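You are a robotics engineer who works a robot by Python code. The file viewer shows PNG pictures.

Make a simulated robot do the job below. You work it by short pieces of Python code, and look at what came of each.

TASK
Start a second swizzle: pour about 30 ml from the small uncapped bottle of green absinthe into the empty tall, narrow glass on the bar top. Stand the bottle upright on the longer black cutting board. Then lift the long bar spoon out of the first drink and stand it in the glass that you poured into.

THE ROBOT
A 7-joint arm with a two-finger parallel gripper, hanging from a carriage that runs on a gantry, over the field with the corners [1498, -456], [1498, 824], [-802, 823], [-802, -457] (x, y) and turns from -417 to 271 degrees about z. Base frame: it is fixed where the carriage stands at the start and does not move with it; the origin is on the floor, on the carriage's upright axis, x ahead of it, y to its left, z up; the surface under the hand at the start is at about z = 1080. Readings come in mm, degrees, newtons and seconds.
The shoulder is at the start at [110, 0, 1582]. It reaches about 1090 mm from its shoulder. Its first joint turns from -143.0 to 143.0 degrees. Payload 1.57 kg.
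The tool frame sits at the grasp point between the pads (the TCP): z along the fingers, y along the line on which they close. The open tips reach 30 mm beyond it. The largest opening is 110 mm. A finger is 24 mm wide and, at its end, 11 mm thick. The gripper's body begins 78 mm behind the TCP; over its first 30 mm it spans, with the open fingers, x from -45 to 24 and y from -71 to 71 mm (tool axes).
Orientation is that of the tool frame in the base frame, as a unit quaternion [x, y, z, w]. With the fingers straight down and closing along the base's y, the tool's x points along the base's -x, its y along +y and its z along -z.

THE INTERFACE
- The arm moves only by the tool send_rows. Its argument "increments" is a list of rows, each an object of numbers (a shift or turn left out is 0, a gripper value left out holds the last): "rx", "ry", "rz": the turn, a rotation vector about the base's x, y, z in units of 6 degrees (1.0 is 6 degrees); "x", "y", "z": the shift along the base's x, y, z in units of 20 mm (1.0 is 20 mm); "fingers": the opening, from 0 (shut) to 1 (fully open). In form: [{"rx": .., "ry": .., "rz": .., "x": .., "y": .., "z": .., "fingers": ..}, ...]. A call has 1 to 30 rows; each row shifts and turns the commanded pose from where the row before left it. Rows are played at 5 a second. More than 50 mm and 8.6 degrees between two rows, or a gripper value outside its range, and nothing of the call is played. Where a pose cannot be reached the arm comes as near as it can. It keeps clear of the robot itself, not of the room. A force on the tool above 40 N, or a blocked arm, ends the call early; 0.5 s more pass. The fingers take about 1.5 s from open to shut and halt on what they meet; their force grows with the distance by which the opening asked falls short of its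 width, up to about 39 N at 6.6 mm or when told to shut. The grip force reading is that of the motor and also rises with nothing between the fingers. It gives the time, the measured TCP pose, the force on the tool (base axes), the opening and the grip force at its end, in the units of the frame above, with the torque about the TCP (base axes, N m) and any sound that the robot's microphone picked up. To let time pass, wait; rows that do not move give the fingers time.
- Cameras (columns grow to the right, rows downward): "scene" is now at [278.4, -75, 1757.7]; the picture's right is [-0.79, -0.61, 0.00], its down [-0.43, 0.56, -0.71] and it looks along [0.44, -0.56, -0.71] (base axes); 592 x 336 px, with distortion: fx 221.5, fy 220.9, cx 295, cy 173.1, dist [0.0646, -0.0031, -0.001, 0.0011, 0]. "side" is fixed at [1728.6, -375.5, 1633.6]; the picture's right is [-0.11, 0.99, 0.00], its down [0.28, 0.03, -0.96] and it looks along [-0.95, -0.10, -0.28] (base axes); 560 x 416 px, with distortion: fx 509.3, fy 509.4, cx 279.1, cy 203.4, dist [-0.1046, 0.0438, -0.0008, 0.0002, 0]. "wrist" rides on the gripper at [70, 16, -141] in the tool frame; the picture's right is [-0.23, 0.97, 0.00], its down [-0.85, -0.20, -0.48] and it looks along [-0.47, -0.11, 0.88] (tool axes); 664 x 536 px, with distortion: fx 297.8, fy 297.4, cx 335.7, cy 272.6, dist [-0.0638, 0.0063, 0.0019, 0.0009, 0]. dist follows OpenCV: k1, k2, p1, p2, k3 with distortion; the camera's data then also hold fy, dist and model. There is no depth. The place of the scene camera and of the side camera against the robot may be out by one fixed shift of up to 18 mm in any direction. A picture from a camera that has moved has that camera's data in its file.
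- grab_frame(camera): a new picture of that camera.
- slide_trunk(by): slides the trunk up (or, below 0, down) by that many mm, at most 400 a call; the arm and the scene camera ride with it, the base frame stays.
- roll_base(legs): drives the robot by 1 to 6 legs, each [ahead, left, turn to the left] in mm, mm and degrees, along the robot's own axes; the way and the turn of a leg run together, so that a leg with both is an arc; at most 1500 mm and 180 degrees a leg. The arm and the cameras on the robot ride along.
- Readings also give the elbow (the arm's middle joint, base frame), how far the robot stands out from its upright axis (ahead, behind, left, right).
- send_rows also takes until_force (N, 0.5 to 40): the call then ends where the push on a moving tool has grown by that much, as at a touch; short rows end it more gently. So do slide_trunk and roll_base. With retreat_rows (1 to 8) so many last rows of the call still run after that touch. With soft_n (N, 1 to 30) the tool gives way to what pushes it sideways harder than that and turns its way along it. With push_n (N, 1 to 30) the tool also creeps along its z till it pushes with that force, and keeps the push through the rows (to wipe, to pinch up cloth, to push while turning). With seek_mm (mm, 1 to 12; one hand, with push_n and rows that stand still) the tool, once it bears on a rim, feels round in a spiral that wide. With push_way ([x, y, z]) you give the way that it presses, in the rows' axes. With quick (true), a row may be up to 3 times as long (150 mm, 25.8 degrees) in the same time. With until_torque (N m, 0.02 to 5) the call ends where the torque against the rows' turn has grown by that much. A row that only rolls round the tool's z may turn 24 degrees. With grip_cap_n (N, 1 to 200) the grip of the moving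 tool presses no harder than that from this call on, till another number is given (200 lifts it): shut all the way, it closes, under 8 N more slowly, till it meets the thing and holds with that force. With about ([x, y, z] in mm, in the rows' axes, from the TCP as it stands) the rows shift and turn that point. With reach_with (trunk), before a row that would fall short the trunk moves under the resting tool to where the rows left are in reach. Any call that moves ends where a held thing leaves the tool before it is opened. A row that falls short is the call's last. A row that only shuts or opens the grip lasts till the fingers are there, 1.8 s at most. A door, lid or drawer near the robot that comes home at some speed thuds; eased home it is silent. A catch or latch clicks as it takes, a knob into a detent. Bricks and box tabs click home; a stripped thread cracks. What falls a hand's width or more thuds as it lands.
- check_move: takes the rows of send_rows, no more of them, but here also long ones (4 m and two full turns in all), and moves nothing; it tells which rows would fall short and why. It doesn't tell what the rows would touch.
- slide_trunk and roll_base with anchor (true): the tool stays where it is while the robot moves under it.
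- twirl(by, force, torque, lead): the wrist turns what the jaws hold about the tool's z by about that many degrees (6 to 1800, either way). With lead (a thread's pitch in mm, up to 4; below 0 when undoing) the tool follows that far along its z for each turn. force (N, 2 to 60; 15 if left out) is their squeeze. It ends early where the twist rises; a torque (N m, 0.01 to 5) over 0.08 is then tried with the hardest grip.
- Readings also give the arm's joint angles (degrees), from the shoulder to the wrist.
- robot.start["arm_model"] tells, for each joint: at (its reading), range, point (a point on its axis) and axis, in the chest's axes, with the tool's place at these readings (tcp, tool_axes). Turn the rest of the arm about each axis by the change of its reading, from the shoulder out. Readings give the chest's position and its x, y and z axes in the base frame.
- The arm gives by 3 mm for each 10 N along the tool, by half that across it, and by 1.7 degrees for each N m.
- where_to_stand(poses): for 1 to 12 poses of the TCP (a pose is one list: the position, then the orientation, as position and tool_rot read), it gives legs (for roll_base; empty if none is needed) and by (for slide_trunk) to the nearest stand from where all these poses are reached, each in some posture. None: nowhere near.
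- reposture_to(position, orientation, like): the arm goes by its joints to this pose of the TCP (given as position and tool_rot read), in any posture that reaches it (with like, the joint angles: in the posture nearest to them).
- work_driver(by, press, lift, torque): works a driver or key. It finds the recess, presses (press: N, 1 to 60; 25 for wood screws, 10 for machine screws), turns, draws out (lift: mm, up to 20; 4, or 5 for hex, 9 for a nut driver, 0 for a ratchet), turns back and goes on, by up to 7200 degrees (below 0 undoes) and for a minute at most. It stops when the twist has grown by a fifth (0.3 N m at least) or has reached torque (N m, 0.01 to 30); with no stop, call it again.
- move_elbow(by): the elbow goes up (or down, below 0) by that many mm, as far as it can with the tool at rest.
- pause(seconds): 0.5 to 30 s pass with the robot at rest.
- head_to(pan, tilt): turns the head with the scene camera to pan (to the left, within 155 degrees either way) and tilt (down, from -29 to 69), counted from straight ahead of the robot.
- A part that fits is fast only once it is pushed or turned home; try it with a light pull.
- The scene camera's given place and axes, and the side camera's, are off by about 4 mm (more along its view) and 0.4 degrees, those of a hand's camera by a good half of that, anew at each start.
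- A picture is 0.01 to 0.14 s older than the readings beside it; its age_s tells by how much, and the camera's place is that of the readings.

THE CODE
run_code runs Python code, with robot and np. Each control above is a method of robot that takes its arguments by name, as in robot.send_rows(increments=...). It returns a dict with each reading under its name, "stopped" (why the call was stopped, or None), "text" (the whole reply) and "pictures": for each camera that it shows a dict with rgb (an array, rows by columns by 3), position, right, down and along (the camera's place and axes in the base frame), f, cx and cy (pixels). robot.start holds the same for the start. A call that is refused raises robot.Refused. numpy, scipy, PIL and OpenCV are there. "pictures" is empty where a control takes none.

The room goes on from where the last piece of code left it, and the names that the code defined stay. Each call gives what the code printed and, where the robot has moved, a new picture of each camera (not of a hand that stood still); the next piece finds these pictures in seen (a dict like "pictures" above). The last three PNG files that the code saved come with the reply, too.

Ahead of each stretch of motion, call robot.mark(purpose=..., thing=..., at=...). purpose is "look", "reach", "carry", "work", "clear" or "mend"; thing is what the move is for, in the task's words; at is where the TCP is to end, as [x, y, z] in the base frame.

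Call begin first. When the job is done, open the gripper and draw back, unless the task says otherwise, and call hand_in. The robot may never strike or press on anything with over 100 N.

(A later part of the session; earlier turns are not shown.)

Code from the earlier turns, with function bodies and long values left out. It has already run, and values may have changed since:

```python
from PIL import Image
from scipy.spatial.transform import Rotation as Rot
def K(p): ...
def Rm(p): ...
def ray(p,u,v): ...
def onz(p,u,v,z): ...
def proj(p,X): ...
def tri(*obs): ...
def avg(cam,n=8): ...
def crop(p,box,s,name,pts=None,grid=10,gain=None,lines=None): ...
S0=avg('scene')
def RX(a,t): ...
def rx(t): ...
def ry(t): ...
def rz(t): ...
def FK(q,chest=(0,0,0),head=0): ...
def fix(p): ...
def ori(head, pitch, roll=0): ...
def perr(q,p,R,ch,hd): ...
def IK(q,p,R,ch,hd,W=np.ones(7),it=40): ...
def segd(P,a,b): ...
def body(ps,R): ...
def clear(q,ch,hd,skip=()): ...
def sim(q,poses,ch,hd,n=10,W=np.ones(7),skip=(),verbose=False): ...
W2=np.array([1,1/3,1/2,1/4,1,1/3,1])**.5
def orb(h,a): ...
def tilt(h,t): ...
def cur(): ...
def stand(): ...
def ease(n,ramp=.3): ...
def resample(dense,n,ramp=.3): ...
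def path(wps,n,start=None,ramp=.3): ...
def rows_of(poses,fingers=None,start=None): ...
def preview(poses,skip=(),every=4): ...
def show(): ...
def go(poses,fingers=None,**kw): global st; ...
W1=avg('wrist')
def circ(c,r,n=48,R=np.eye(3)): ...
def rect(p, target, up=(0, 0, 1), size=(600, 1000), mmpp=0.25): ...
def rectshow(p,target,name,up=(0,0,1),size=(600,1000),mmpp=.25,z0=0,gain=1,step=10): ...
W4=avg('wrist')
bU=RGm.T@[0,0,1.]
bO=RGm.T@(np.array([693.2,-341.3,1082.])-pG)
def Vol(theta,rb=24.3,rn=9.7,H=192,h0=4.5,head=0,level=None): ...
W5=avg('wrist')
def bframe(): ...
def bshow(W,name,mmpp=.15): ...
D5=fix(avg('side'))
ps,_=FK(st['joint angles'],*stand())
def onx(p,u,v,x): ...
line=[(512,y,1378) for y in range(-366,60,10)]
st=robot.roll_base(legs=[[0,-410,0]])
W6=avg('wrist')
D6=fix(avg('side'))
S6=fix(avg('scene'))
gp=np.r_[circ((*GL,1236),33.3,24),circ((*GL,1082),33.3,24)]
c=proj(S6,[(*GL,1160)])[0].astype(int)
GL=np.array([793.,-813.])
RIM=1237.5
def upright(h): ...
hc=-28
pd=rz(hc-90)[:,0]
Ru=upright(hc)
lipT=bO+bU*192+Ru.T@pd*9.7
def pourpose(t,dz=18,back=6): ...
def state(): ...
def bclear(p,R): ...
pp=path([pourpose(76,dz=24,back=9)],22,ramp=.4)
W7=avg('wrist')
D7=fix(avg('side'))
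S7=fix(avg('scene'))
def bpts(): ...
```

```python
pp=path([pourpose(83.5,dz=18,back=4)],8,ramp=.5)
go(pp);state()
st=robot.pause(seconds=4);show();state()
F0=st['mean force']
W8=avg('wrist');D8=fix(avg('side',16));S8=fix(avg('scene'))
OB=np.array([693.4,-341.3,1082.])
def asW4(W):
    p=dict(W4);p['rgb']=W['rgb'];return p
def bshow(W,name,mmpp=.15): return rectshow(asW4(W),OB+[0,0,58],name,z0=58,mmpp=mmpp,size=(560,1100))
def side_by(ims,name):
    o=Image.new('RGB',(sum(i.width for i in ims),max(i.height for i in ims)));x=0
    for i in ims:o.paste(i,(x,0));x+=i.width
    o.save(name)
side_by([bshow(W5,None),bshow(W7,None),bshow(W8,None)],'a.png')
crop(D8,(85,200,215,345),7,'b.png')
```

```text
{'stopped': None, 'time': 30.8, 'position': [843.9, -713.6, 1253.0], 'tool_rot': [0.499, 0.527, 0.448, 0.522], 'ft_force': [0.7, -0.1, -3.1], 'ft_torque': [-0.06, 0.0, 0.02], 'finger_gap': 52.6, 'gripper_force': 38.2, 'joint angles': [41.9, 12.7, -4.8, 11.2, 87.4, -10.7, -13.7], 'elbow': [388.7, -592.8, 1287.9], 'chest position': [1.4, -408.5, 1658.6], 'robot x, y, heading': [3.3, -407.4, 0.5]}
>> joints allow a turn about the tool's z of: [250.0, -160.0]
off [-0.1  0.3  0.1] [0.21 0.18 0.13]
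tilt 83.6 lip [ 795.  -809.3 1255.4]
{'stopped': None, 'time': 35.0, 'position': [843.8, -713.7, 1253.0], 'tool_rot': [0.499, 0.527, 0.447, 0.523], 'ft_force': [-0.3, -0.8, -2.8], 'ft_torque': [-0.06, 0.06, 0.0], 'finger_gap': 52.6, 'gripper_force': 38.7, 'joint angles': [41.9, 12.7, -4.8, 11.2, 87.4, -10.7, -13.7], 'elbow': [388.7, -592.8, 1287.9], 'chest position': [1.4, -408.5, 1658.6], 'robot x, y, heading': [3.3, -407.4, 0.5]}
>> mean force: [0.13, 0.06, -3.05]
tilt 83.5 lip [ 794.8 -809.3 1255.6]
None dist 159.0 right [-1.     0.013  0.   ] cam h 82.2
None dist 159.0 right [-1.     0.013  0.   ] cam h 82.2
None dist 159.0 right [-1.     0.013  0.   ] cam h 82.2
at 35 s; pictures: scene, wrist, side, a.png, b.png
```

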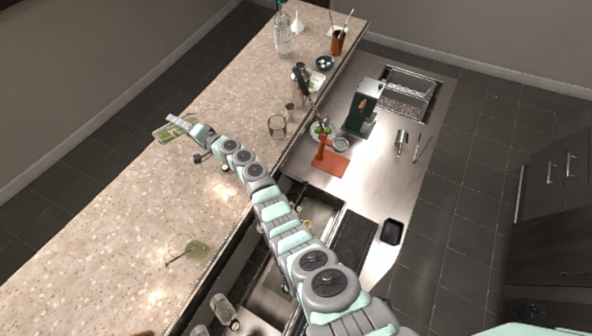

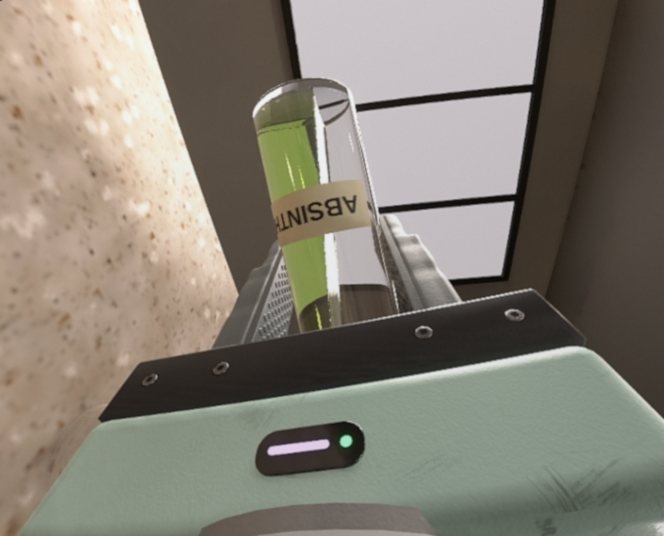

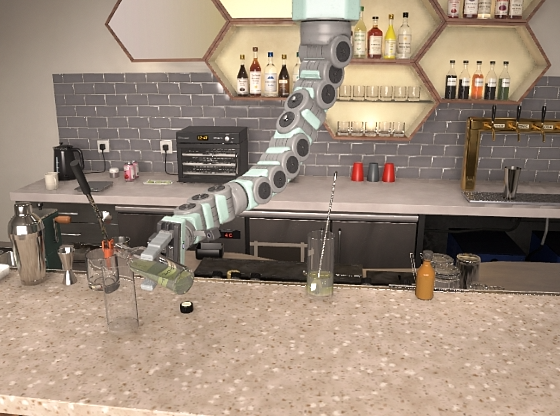

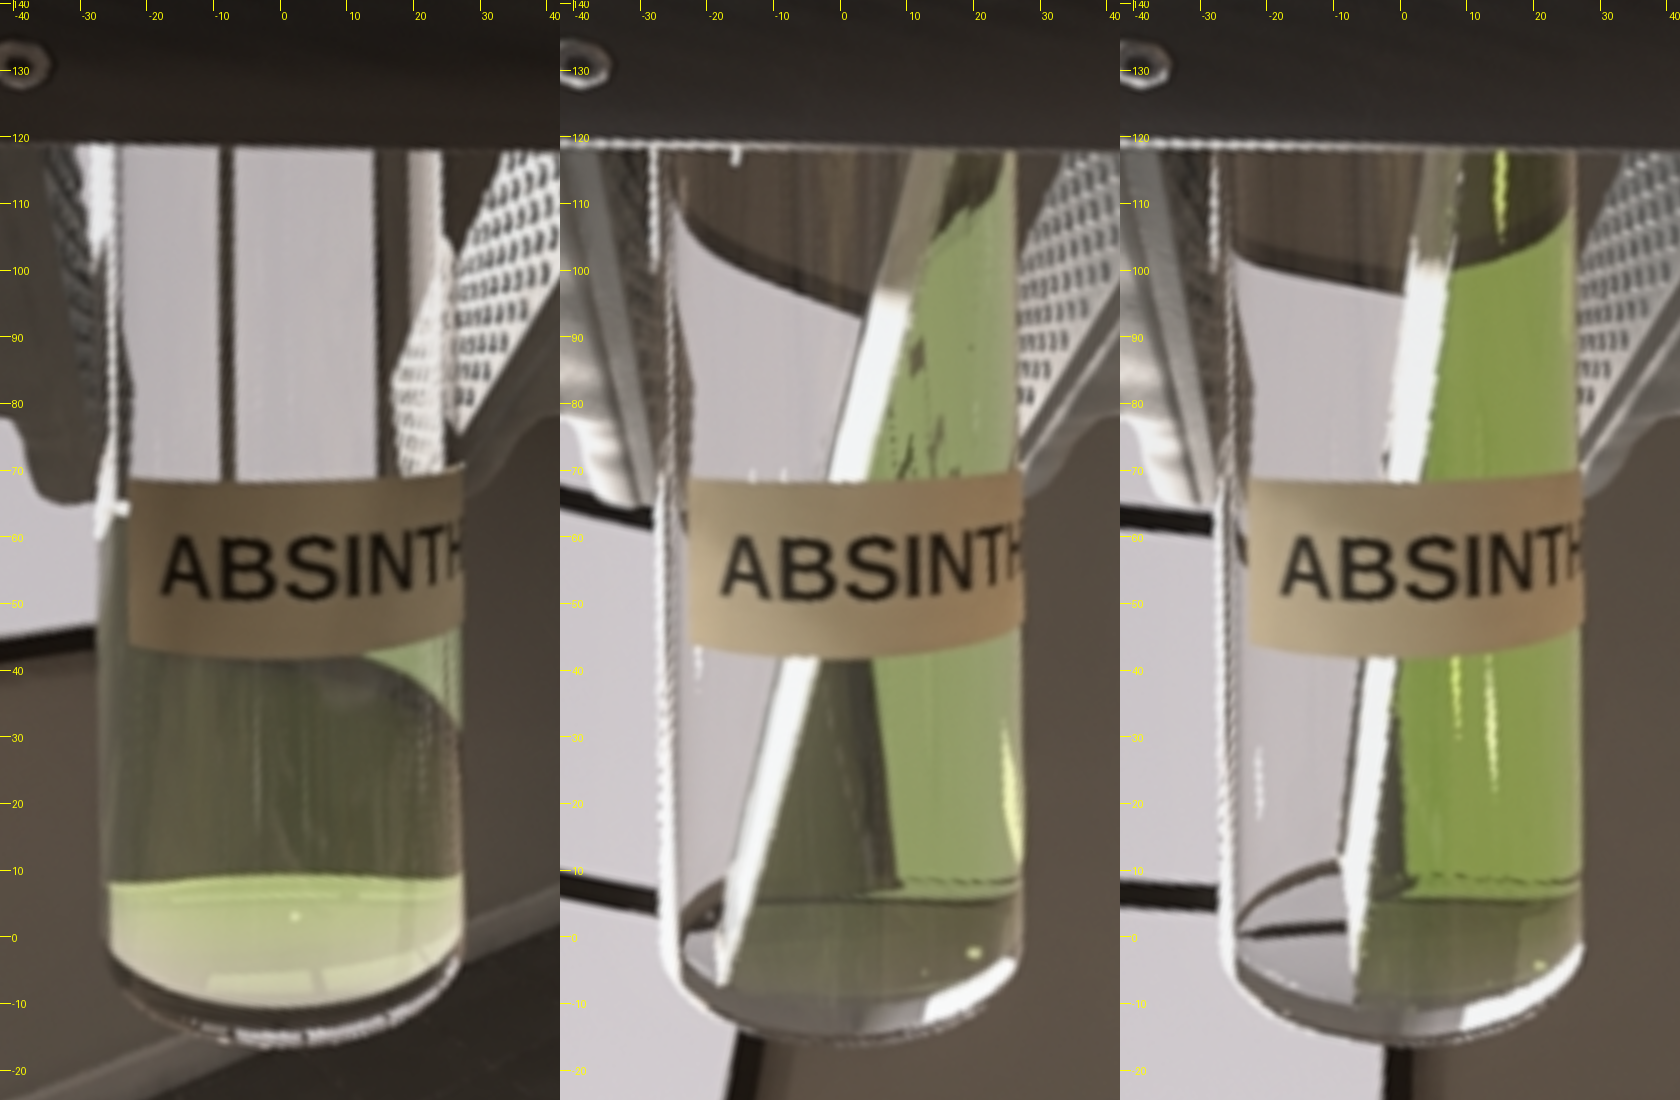

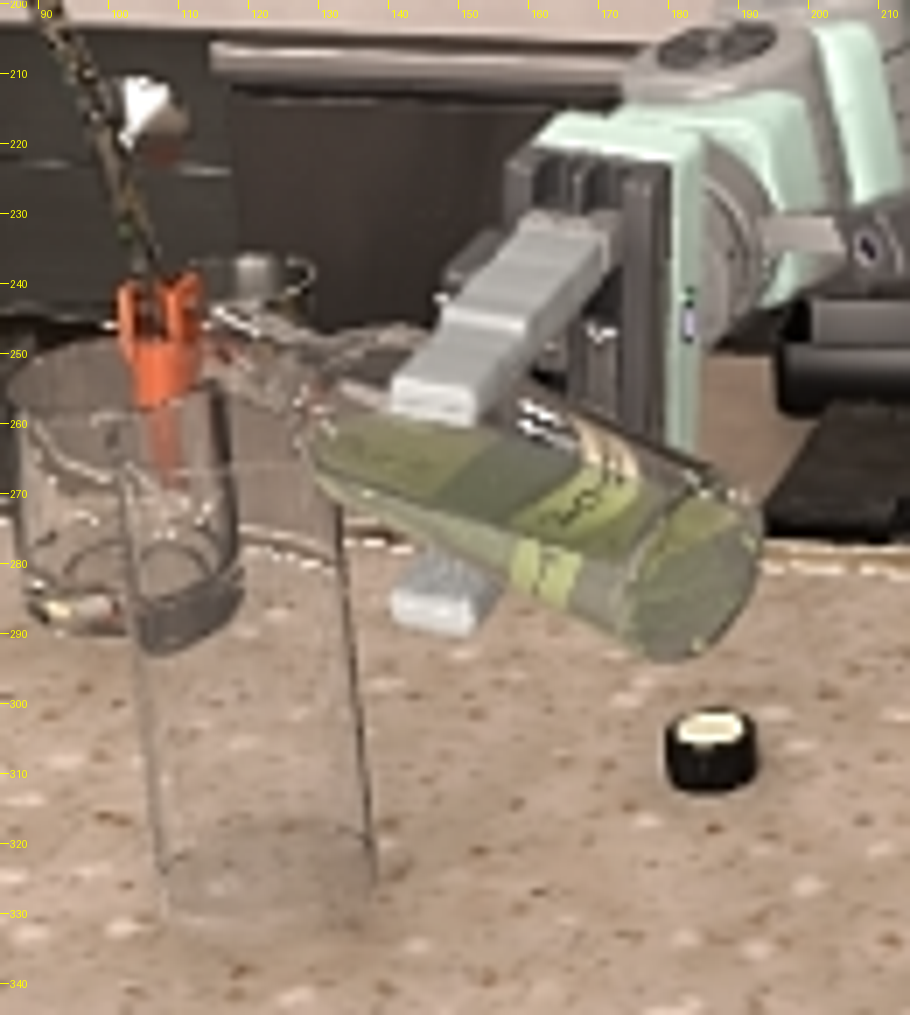

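```python
def Vx(x70,th):
    t=np.radians(th);return Vol(th,level=70*np.cos(t)-x70*np.sin(t))
print([(x,round(Vx(x,87),1)) for x in (2.3,3,4,5,6,7,8)],Vx(2.3,83.3),Vx(3.1,75.8))
pp=path([pourpose(87.4,dz=16,back=4)],8,ramp=.5)
go(pp+[pp[-1]]*10);state()
def look():
    global Wn,Dn
    Wn=avg('wrist',2);Dn=fix(avg('side',2))
    side_by([bshow(W8,None),bshow(Wn,None)],'a.png');crop(Dn,(85,200,215,345),7,'b.png')
look()
```

```text
[(2.3, np.float64(108.8)), (3, np.float64(103.8)), (4, np.float64(96.9)), (5, np.float64(90.2)), (6, np.float64(83.7)), (7, np.float64(77.3)), (8, np.float64(71.1))] 106.71609517376606 102.70394578072265
{'stopped': None, 'time': 38.7, 'position': [843.6, -714.4, 1257.2], 'tool_rot': [0.506, 0.505, 0.471, 0.516], 'ft_force': [-0.1, -1.0, -2.8], 'ft_torque': [-0.03, 0.02, -0.03], 'finger_gap': 52.6, 'gripper_force': 38.8, 'joint angles': [43.6, 12.8, -5.8, 10.9, 90.4, -10.9, -14.7], 'elbow': [386.5, -592.4, 1289.0], 'chest position': [1.4, -408.5, 1658.6], 'robot x, y, heading': [3.3, -407.4, 0.5]}
>> mean force: [0.1, 0.09, -3.13]
>> joints allow a turn about the tool's z of: [250.0, -150.0]
off [-0.3 -0.4 -1. ] [0.04 0.09 0.14]
tilt 87.4 lip [ 794.8 -810.  1252.5]
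None dist 159.0 right [-1.     0.013  0.   ] cam h 82.2
None dist 159.0 right [-1.     0.013  0.   ] cam h 82.2
at 39 s; pictures: scene, wrist, side, a.png, b.png
```

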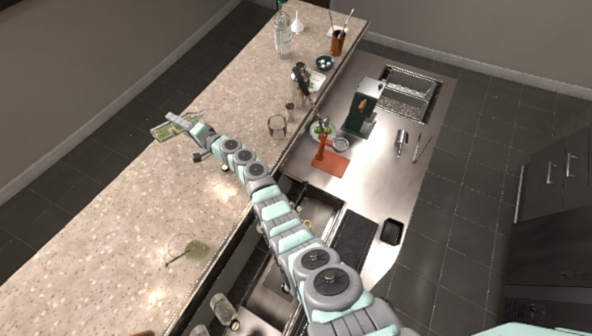

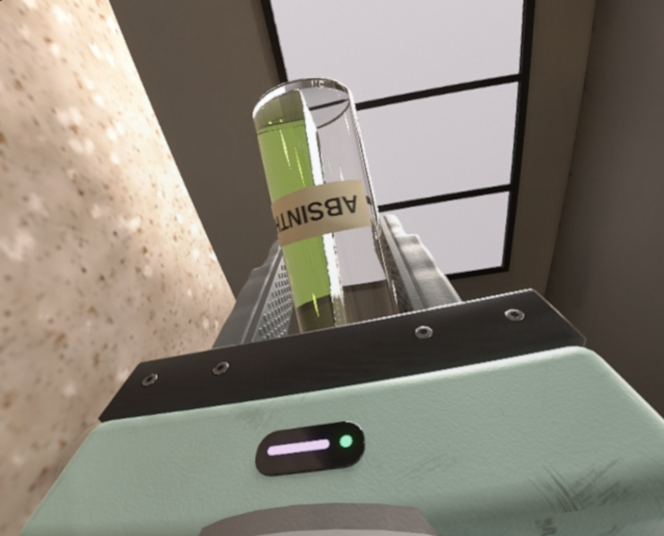

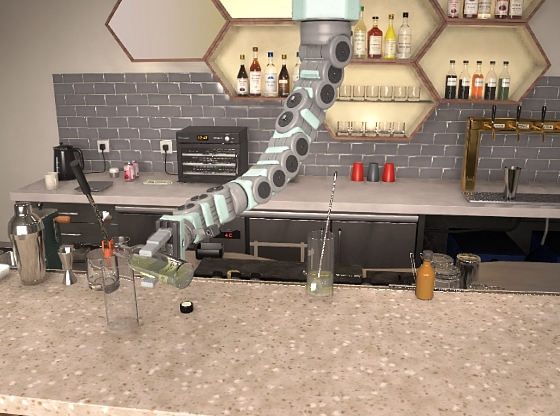

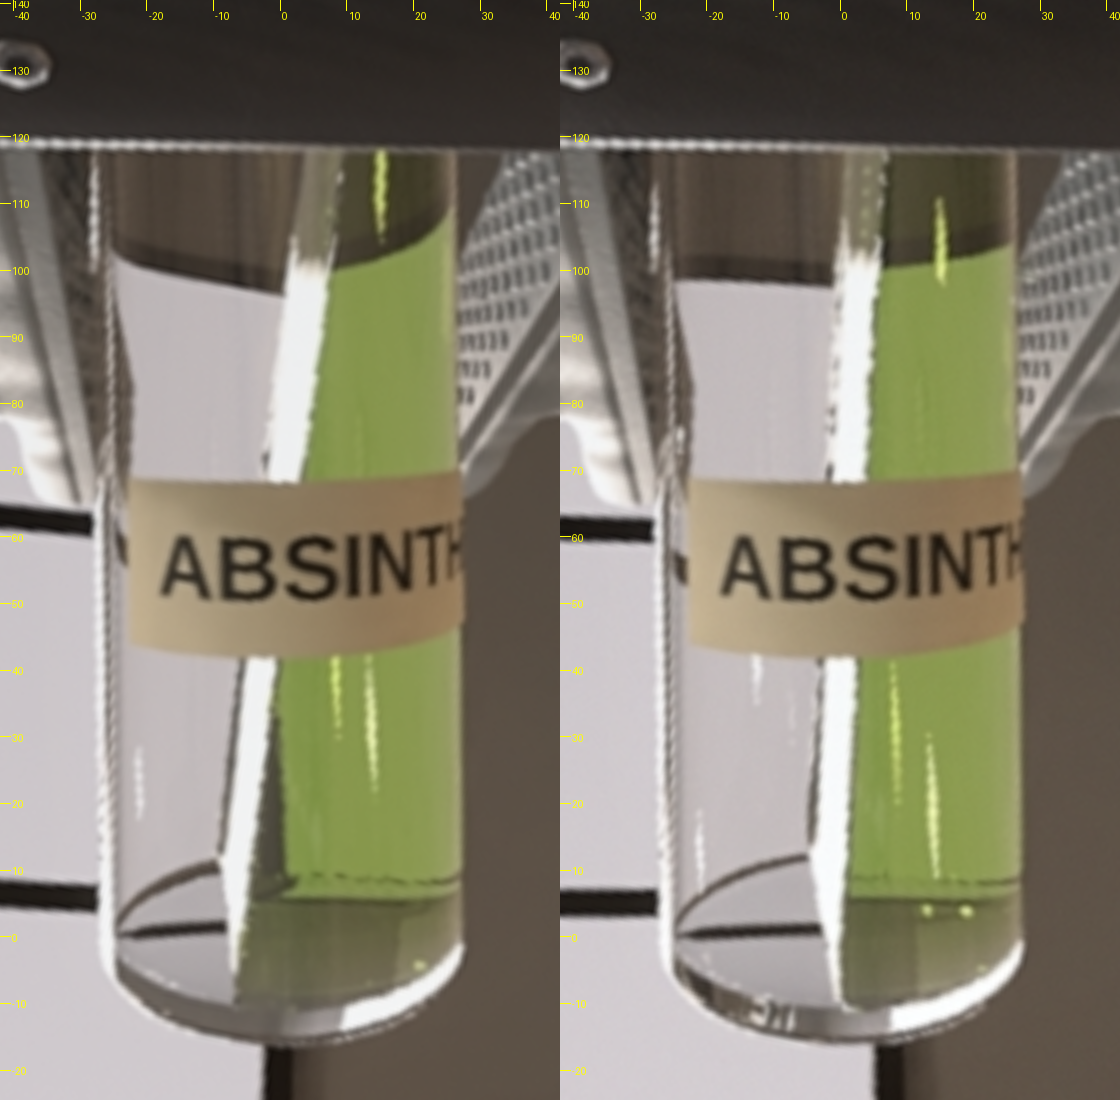

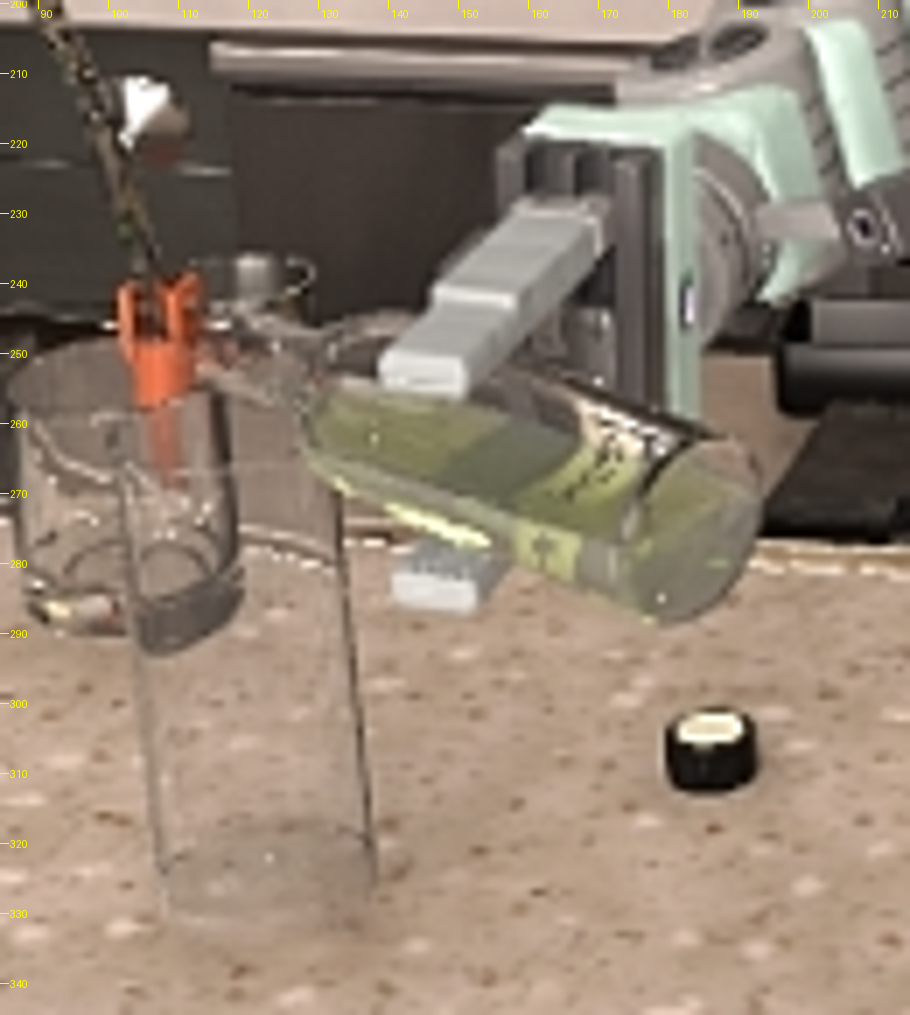

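```python
W9=Wn;D9=Dn
def gauge(W,verbose=False):
    a_,dist,_=rect(asW4(W),OB+[0,0,58],size=(240,520),mmpp=.25)
    b=a_[...,2].astype(float);xs=(np.arange(240)-120)*.25;hs=58+(260-np.arange(520))*.25;pts=[]
    for i,hh in enumerate(hs):
        if not(0<hh<40 or 71<hh<92):continue
        row=b[i];g=-(row[4:]-row[:-4]);xm=xs[2:-2];g=np.where((xm>-20)&(xm<22),g,0);j=g.argmax()
        if g[j]<40:continue
        w=np.clip(g[j-4:j+5],0,None)**2;x=(w@xm[j-4:j+5])/w.sum()
        s=.85
        for _ in range(4):s=(dist-np.sqrt(24.3**2-(x*s)**2))/dist
        pts.append((82.2+(hh-82.2)*s-70,x*s))
    pts=np.array(pts);ok=np.ones(len(pts),bool)
    for _ in range(3):
        c=np.polyfit(*pts[ok].T,1);res=pts[:,1]-np.polyval(c,pts[:,0]);ok=np.abs(res)<max(.3,2*res[ok].std())
    th=90-np.degrees(np.arctan(c[0]))
    return dict(x70=round(float(c[1]),2),th=round(float(th),2),V=round(float(Vx(c[1],th)),1),n=int(ok.sum()),sd=round(float(res[ok].std()),2))
for W in (W7,W8,W9):print(gauge(W))
pp=path([pourpose(88.7,dz=15,back=4)],4,ramp=.5)
go(pp+[pp[-1]]*7);state();look();print(gauge(Wn))
```

```text
{'x70': 3.09, 'th': 75.08, 'V': 103.1, 'n': 235, 'sd': 0.11}
{'x70': 2.68, 'th': 82.44, 'V': 104.1, 'n': 230, 'sd': 0.12}
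{'x70': 3.12, 'th': 87.08, 'V': 103.1, 'n': 235, 'sd': 0.11}
{'stopped': None, 'time': 41.0, 'position': [843.9, -714.1, 1261.2], 'tool_rot': [0.51, 0.497, 0.479, 0.514], 'ft_force': [-0.6, -0.3, -2.9], 'ft_torque': [-0.06, 0.02, 0.01], 'finger_gap': 52.6, 'gripper_force': 38.6, 'joint angles': [44.2, 12.8, -6.1, 10.8, 91.4, -11.0, -14.8], 'elbow': [386.6, -591.6, 1290.8], 'chest position': [1.4, -408.5, 1658.6], 'robot x, y, heading': [3.3, -407.4, 0.5]}
>> mean force: [0.2, 0.15, -3.06]
>> joints allow a turn about the tool's z of: [250.0, -150.0]
off [0.  0.  1.6] [0.14 0.1  0.03]
tilt 88.78 lip [ 795.  -809.5 1253.9]
None dist 159.0 right [-1.     0.013  0.   ] cam h 82.2
None dist 159.0 right [-1.     0.013  0.   ] cam h 82.2
{'x70': 4.56, 'th': 88.76, 'V': 95.0, 'n': 215, 'sd': 0.14}
at 42 s; pictures: scene, wrist, side, a.png, b.png
```

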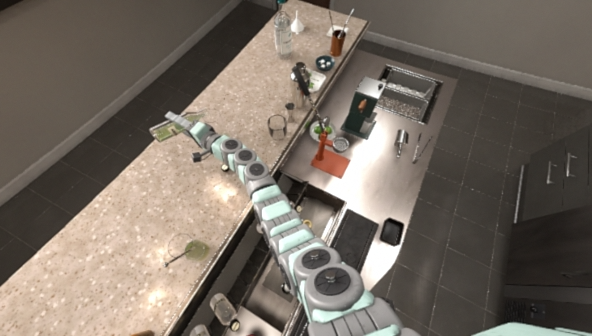

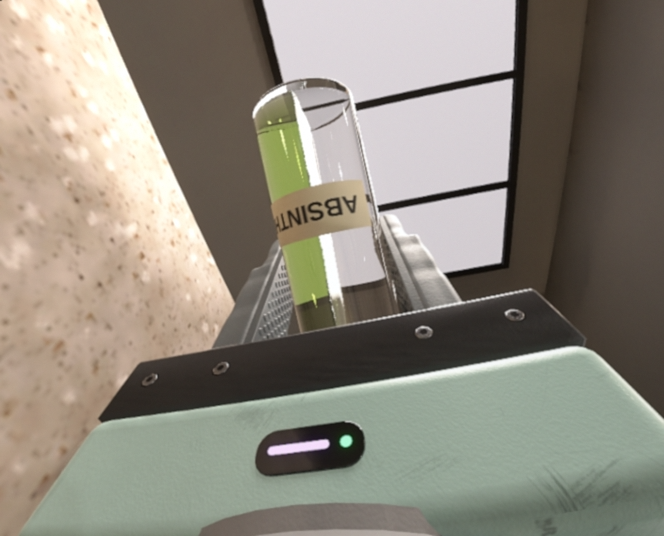

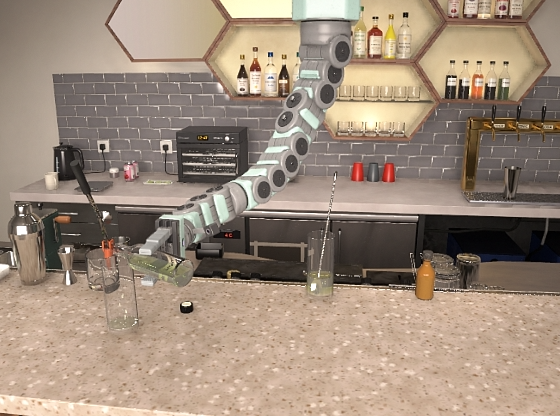

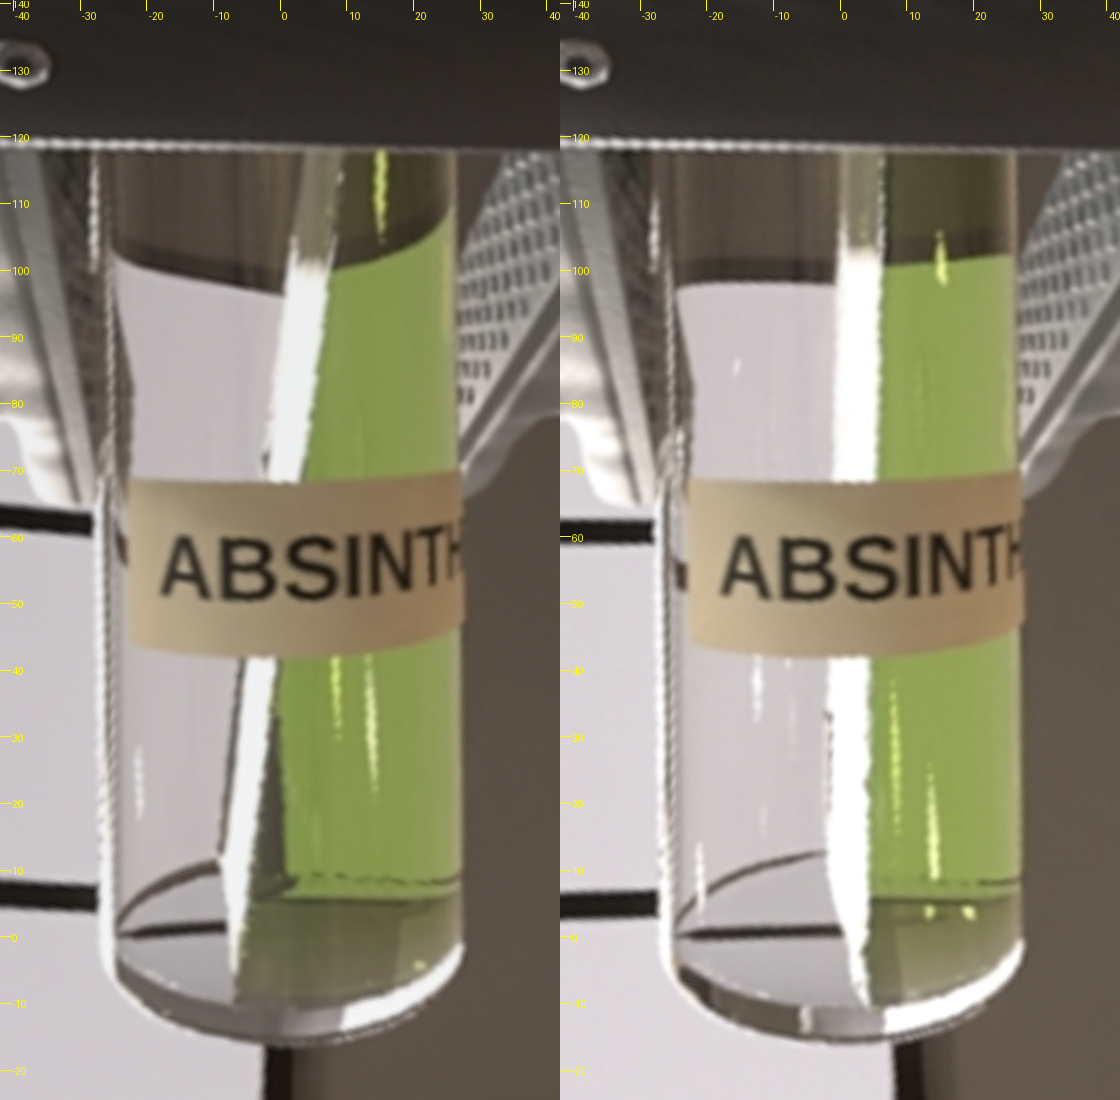

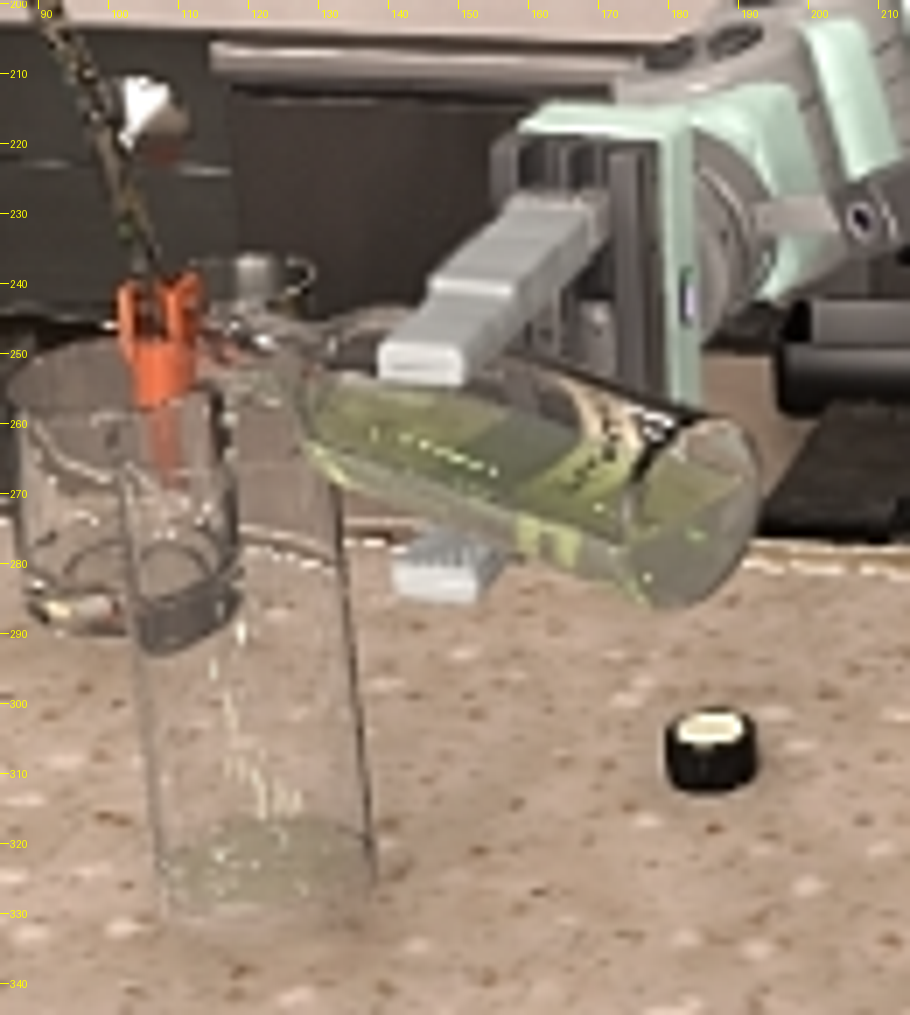

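```python
tcmd=88.78;hist=[]
for i in range(25):
    r=robot.grab_frame(camera='wrist');g=gauge(r['pictures']['wrist']);hist.append(g['V']);print(st['time'],round(tcmd,2),g)
    rate=hist[-2]-hist[-1] if len(hist)>1 else 3
    if g['V']-0.9*max(rate,0)<=73.0:break
    if rate<2.0 and g['V']>76 and tcmd<90.6:
        tcmd+=0.4;p,R=cur();Rn=tilt(hc,0.4)@R
        st=robot.send_rows(increments=rows_of([(p+R@lipT-Rn@lipT,Rn)])+[{},{}])
    else:
        st=robot.pause(seconds=0.5)
pp=path([pourpose(83.5,dz=18,back=4)],5,ramp=.4)
go(pp);state()
st=robot.pause(seconds=4);show();state()
W10=avg('wrist');D10=fix(avg('side',16));print(gauge(W10),gauge(W8),F0,st['mean force'])
side_by([bshow(W8,None),bshow(W10,None)],'a.png');crop(D10,(85,200,215,355),7,'b.png')
side_by([rectshow(D,(*GL,1100),None,z0=1100,size=(600,600),mmpp=.15,gain=2) for D in (D8,D10)],'c.png')
```

```text
41.0 88.78 {'x70': 5.7, 'th': 88.78, 'V': 86.9, 'n': 198, 'sd': 0.2}
46.2 88.78 {'x70': 5.7, 'th': 88.59, 'V': 86.7, 'n': 215, 'sd': 0.25}
47.4 89.18 {'x70': 5.43, 'th': 88.76, 'V': 88.8, 'n': 231, 'sd': 0.22}
48.8 89.58 {'x70': 6.16, 'th': 90.14, 'V': 85.7, 'n': 238, 'sd': 0.13}
49.9 89.58 {'x70': 6.5, 'th': 89.71, 'V': 82.5, 'n': 226, 'sd': 0.13}
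51.0 89.58 {'x70': 7.23, 'th': 89.81, 'V': 77.6, 'n': 239, 'sd': 0.12}
52.1 89.58 {'x70': 7.75, 'th': 89.82, 'V': 74.1, 'n': 227, 'sd': 0.12}
{'stopped': None, 'time': 54.2, 'position': [843.7, -713.7, 1253.1], 'tool_rot': [0.498, 0.527, 0.446, 0.525], 'ft_force': [0.0, 1.1, -2.7], 'ft_torque': [-0.02, 0.02, 0.04], 'finger_gap': 52.6, 'gripper_force': 39.1, 'joint angles': [42.1, 12.7, -5.0, 11.2, 87.4, -10.6, -14.2], 'elbow': [386.8, -588.3, 1290.4], 'chest position': [1.4, -408.5, 1658.6], 'robot x, y, heading': [3.3, -407.4, 0.5]}
>> joints allow a turn about the tool's z of: [250.0, -150.0]
off [-0.3  0.2  0.2] [-0.14  0.06 -0.09]
tilt 83.34 lip [ 794.5 -809.2 1256. ]
{'stopped': None, 'time': 58.4, 'position': [843.6, -713.8, 1253.1], 'tool_rot': [0.498, 0.527, 0.446, 0.525], 'ft_force': [0.1, 0.2, -2.7], 'ft_torque': [-0.02, 0.04, 0.01], 'finger_gap': 52.6, 'gripper_force': 38.7, 'joint angles': [42.1, 12.7, -5.0, 11.2, 87.4, -10.6, -14.2], 'elbow': [386.8, -588.3, 1290.4], 'chest position': [1.4, -408.5, 1658.6], 'robot x, y, heading': [3.3, -407.4, 0.5]}
>> mean force: [0.01, 0.03, -2.8]
tilt 83.34 lip [ 794.4 -809.3 1256. ]
{'x70': 7.06, 'th': 82.46, 'V': 77.2, 'n': 213, 'sd': 0.17} {'x70': 2.68, 'th': 82.44, 'V': 104.1, 'n': 230, 'sd': 0.12} [0.13, 0.06, -3.05] [0.01, 0.03, -2.8]
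None dist 159.0 right [-1.     0.013  0.   ] cam h 82.2
None dist 159.0 right [-1.     0.013  0.   ] cam h 82.2
None dist 1028.0 right [-0.429  0.903  0.   ] cam h 1645.0
None dist 1028.0 right [-0.429  0.903  0.   ] cam h 1645.0
at 58 s; pictures: scene, wrist, side, a.png, b.png, c.png
```

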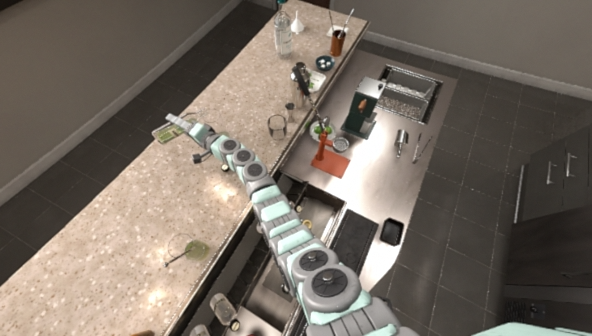

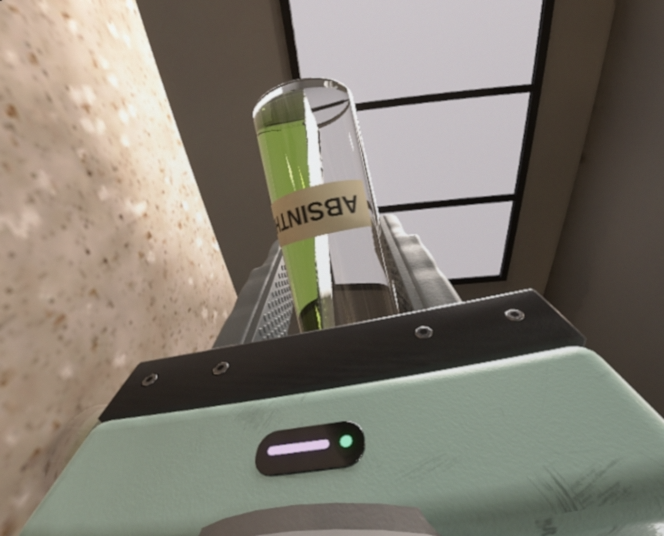

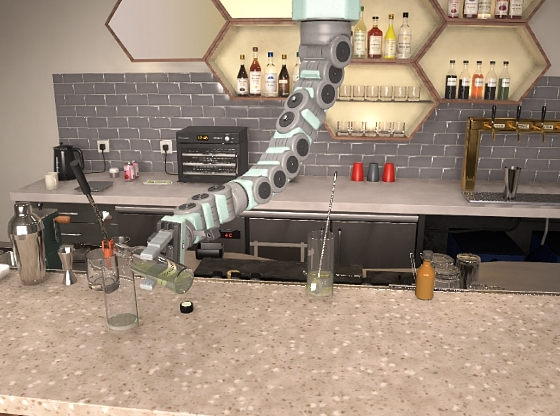

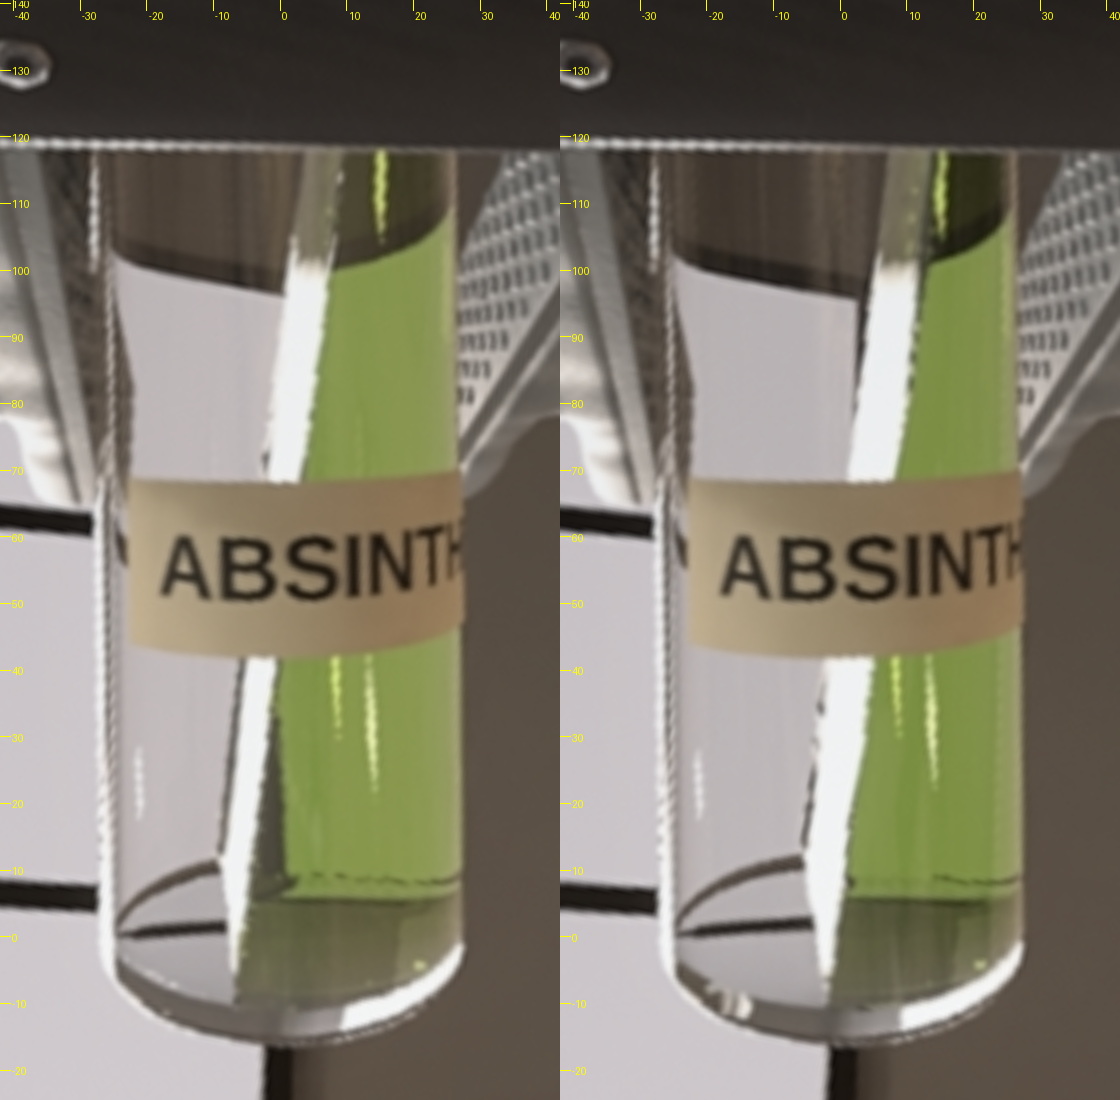

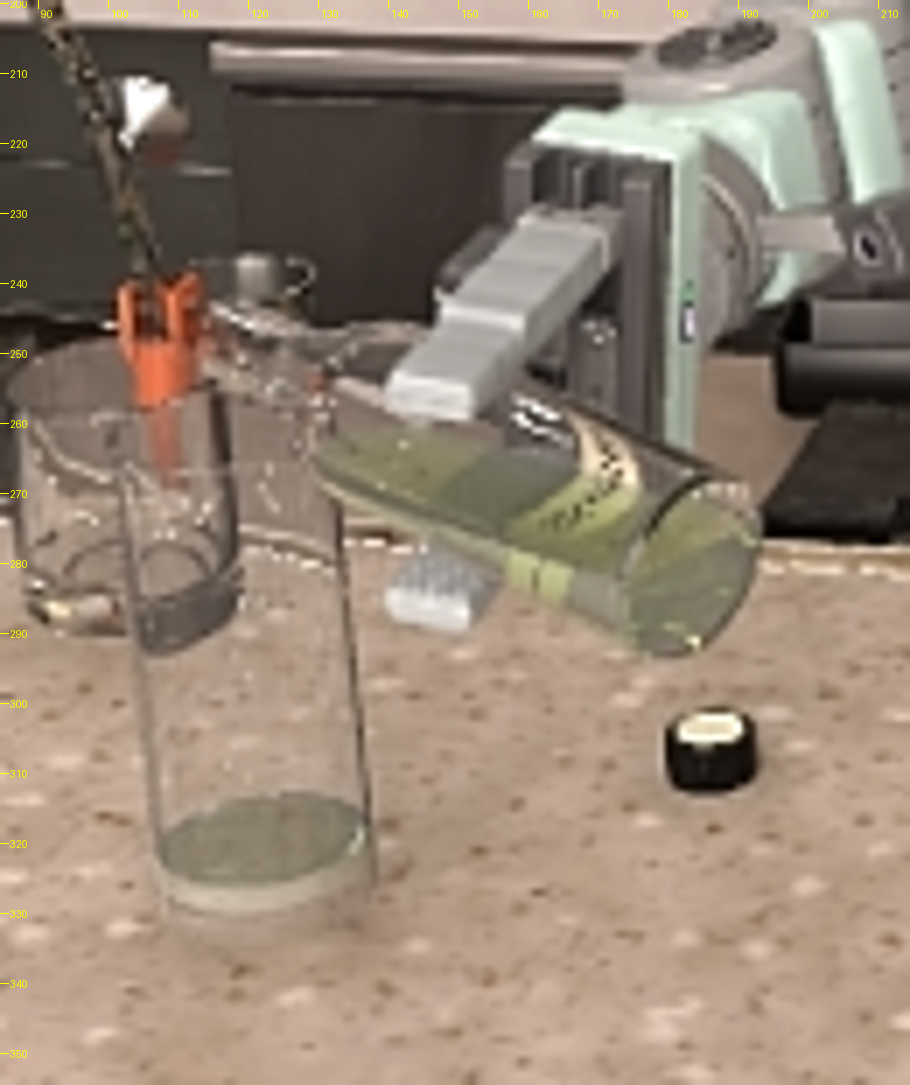

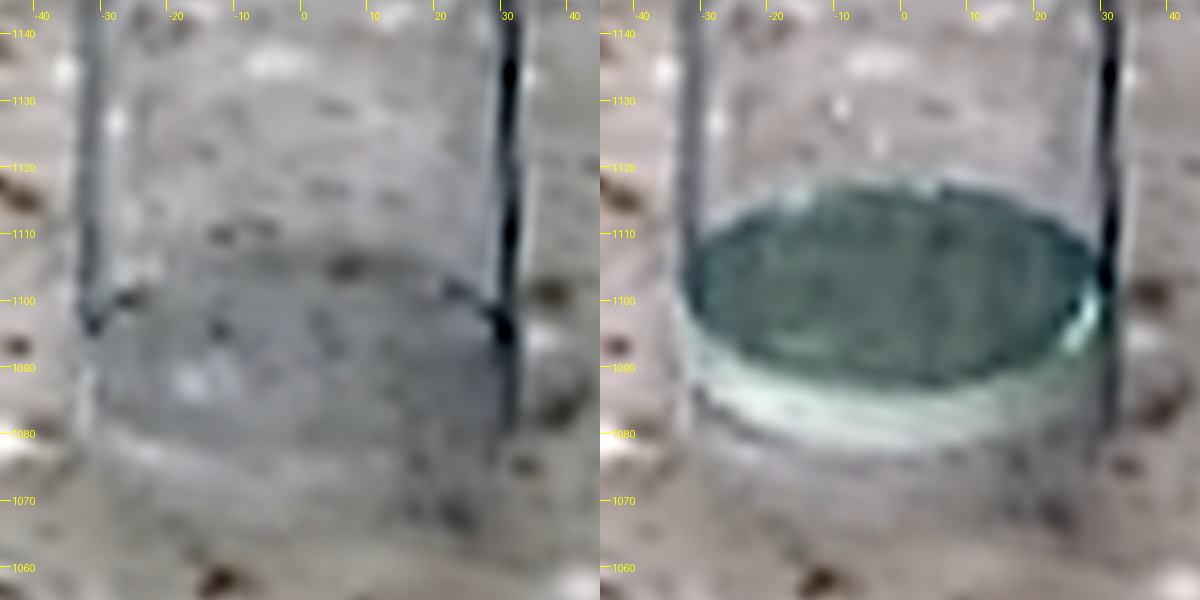

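```python
c=proj(S8,[(560,-390,1230)])[0].astype(int)
crop(S8,(150,225,220,285),13,'a.png',gain=1.3)
crop(W1,(0,170,200,500),3.5,'b.png',grid=20)
crop(D10,(295,160,355,305),8,'c.png')
for bx in (-400,-450,-500):
    q=np.array(st['joint angles']);ch,hd=stand()
    q=sim(q,[((810,-675,1290),Ru)],ch,hd,W=W2)
    ch=ch+[bx,0,0]
    q=sim(q,[((150,-640,1130),Ru),((115,-640,1026),Ru),((35,-598,1070),Ru),((180,-440,1250),orb(-25,25)),((440,-335,1350),orb(-25,25)),((524,-372,1325),orb(-25,25)),((480,-352,1490),orb(-25,25))],ch,hd,W=W2)
```

```text
[ 810 -675 1290] [  3.   9.  15.  22.   3. -19.  26.] err 0.1 (38, 'glass2') [(59, 'glass2'), (105, 'spoon'), (127, 'glass1')] elbow [ 390. -536. 1329.]
[ 150 -640 1130] [ 18.  -7.  14.  30.  -9. -14.  38.] err 0.0 (145, 'muddler') [(150, 'muddler'), (159, 'top'), (172, 'rail')] elbow [-282. -499. 1231.]
[ 115 -640 1026] [ 20.  -7.   7.  24. -23.  -6.  39.] err 0.0 (55, 'top') [(55, 'top'), (135, 'muddler'), (176, 'rail')] elbow [-301. -457. 1192.]
[  35 -598 1070] [ 23. -12.   8.  30. -22.  -7.  39.] err 0.0 (59, 'top') [(99, 'top'), (232, 'muddler'), (260, 'rail')] elbow [-387. -424. 1223.]
[ 180 -440 1250] [-21.  -4. -27.  36. -61. -15.   4.] err 2.2 (117, 'top') [(236, 'rail'), (277, 'top'), (293, 'muddler')] elbow [-236. -252. 1309.]
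[ 440 -335 1350] [  2.  12. -22.  20. -74. -21.  33.] err 0.0 (68, 'spoon') [(68, 'spoon'), (138, 'glass1'), (200, 'orange')] elbow [  13. -241. 1386.]
[ 524 -372 1325] [  8.  17. -17.  12. -66. -19.  48.] err 0.0 (34, 'spoon') [(34, 'spoon'), (65, 'glass1'), (194, 'orange')] elbow [  88. -303. 1403.]
[ 480 -352 1490] [  8.  18. -25.  18. -69. -25.  27.] err 0.0 (35, 'spoon') [(104, 'spoon'), (227, 'glass1'), (311, 'orange')] elbow [  73. -260. 1485.]
[ 810 -675 1290] [  3.   9.  15.  22.   3. -19.  26.] err 0.1 (38, 'glass2') [(59, 'glass2'), (105, 'spoon'), (127, 'glass1')] elbow [ 390. -536. 1329.]
[ 150 -640 1130] [ 12.  -4.  12.  28. -11. -14.  39.] err 0.0 (148, 'muddler') [(150, 'muddler'), (159, 'top'), (172, 'rail')] elbow [-283. -504. 1227.]
[ 115 -640 1026] [ 16.  -4.   6.  23. -27.  -6.  42.] err 0.0 (55, 'top') [(55, 'top'), (135, 'muddler'), (176, 'rail')] elbow [-304. -463. 1189.]
[  35 -598 1070] [ 16. -10.   6.  29. -26.  -9.  42.] err 0.0 (59, 'top') [(99, 'top'), (232, 'muddler'), (260, 'rail')] elbow [-392. -437. 1211.]
[ 180 -440 1250] [-18.  -2.  -1.  34. -41. -25.  32.] err 0.0 (117, 'top') [(238, 'rail'), (240, 'top'), (294, 'muddler')] elbow [-229. -366. 1252.]
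[ 440 -335 1350] [-19.  16.  -0.  18. -43. -23.  42.] err 0.0 (68, 'spoon') [(68, 'spoon'), (138, 'glass1'), (200, 'orange')] elbow [  19. -277. 1383.]
[ 524 -372 1325] [-17.  22.   3.   7. -47. -16.  57.] err 0.0 (34, 'spoon') [(34, 'spoon'), (65, 'glass1'), (194, 'orange')] elbow [  85. -300. 1437.]
[ 480 -352 1490] [-17.  21.  -0.  17. -39. -25.  32.] err 0.0 (35, 'spoon') [(104, 'spoon'), (227, 'glass1'), (311, 'orange')] elbow [  73. -279. 1489.]
[ 810 -675 1290] [  3.   9.  15.  22.   3. -19.  26.] err 0.1 (38, 'glass2') [(59, 'glass2'), (105, 'spoon'), (127, 'glass1')] elbow [ 390. -536. 1329.]
[ 150 -640 1130] [  8.  -1.  12.  26. -13. -14.  40.] err 0.0 (150, 'muddler') [(150, 'muddler'), (159, 'top'), (172, 'rail')] elbow [-283. -505. 1228.]
[ 115 -640 1026] [ 13.  -1.   5.  21. -32.  -7.  46.] err 0.0 (55, 'top') [(55, 'top'), (135, 'muddler'), (176, 'rail')] elbow [-306. -468. 1189.]
[  35 -598 1070] [ 11.  -7.   6.  28. -29. -10.  45.] err 0.1 (59, 'top') [(99, 'top'), (232, 'muddler'), (260, 'rail')] elbow [-395. -448. 1204.]
[ 180 -440 1250] [-16.   0.   1.  32. -36. -25.  34.] err 0.0 (117, 'top') [(238, 'rail'), (244, 'top'), (294, 'muddler')] elbow [-231. -371. 1257.]
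[ 440 -335 1350] [-21.  19.   2.  12. -43. -20.  49.] err 0.1 (68, 'spoon') [(68, 'spoon'), (138, 'glass1'), (200, 'orange')] elbow [   8. -277. 1419.]
[ 524 -372 1325] [ -8.  27.  -2.  -1. -66. -12.  80.] err 23.7 (27, 'spoon') [(27, 'spoon'), (75, 'glass1'), (198, 'orange')] elbow [  69. -312. 1501.]
[ 480 -352 1490] [ 19.  32. -23.  -0. -53. -20.  69.] err 0.0 (27, 'spoon') [(104, 'spoon'), (227, 'glass1'), (311, 'orange')] elbow [  54. -329. 1608.]
at 58 s; pictures: a.png, b.png, c.png
```

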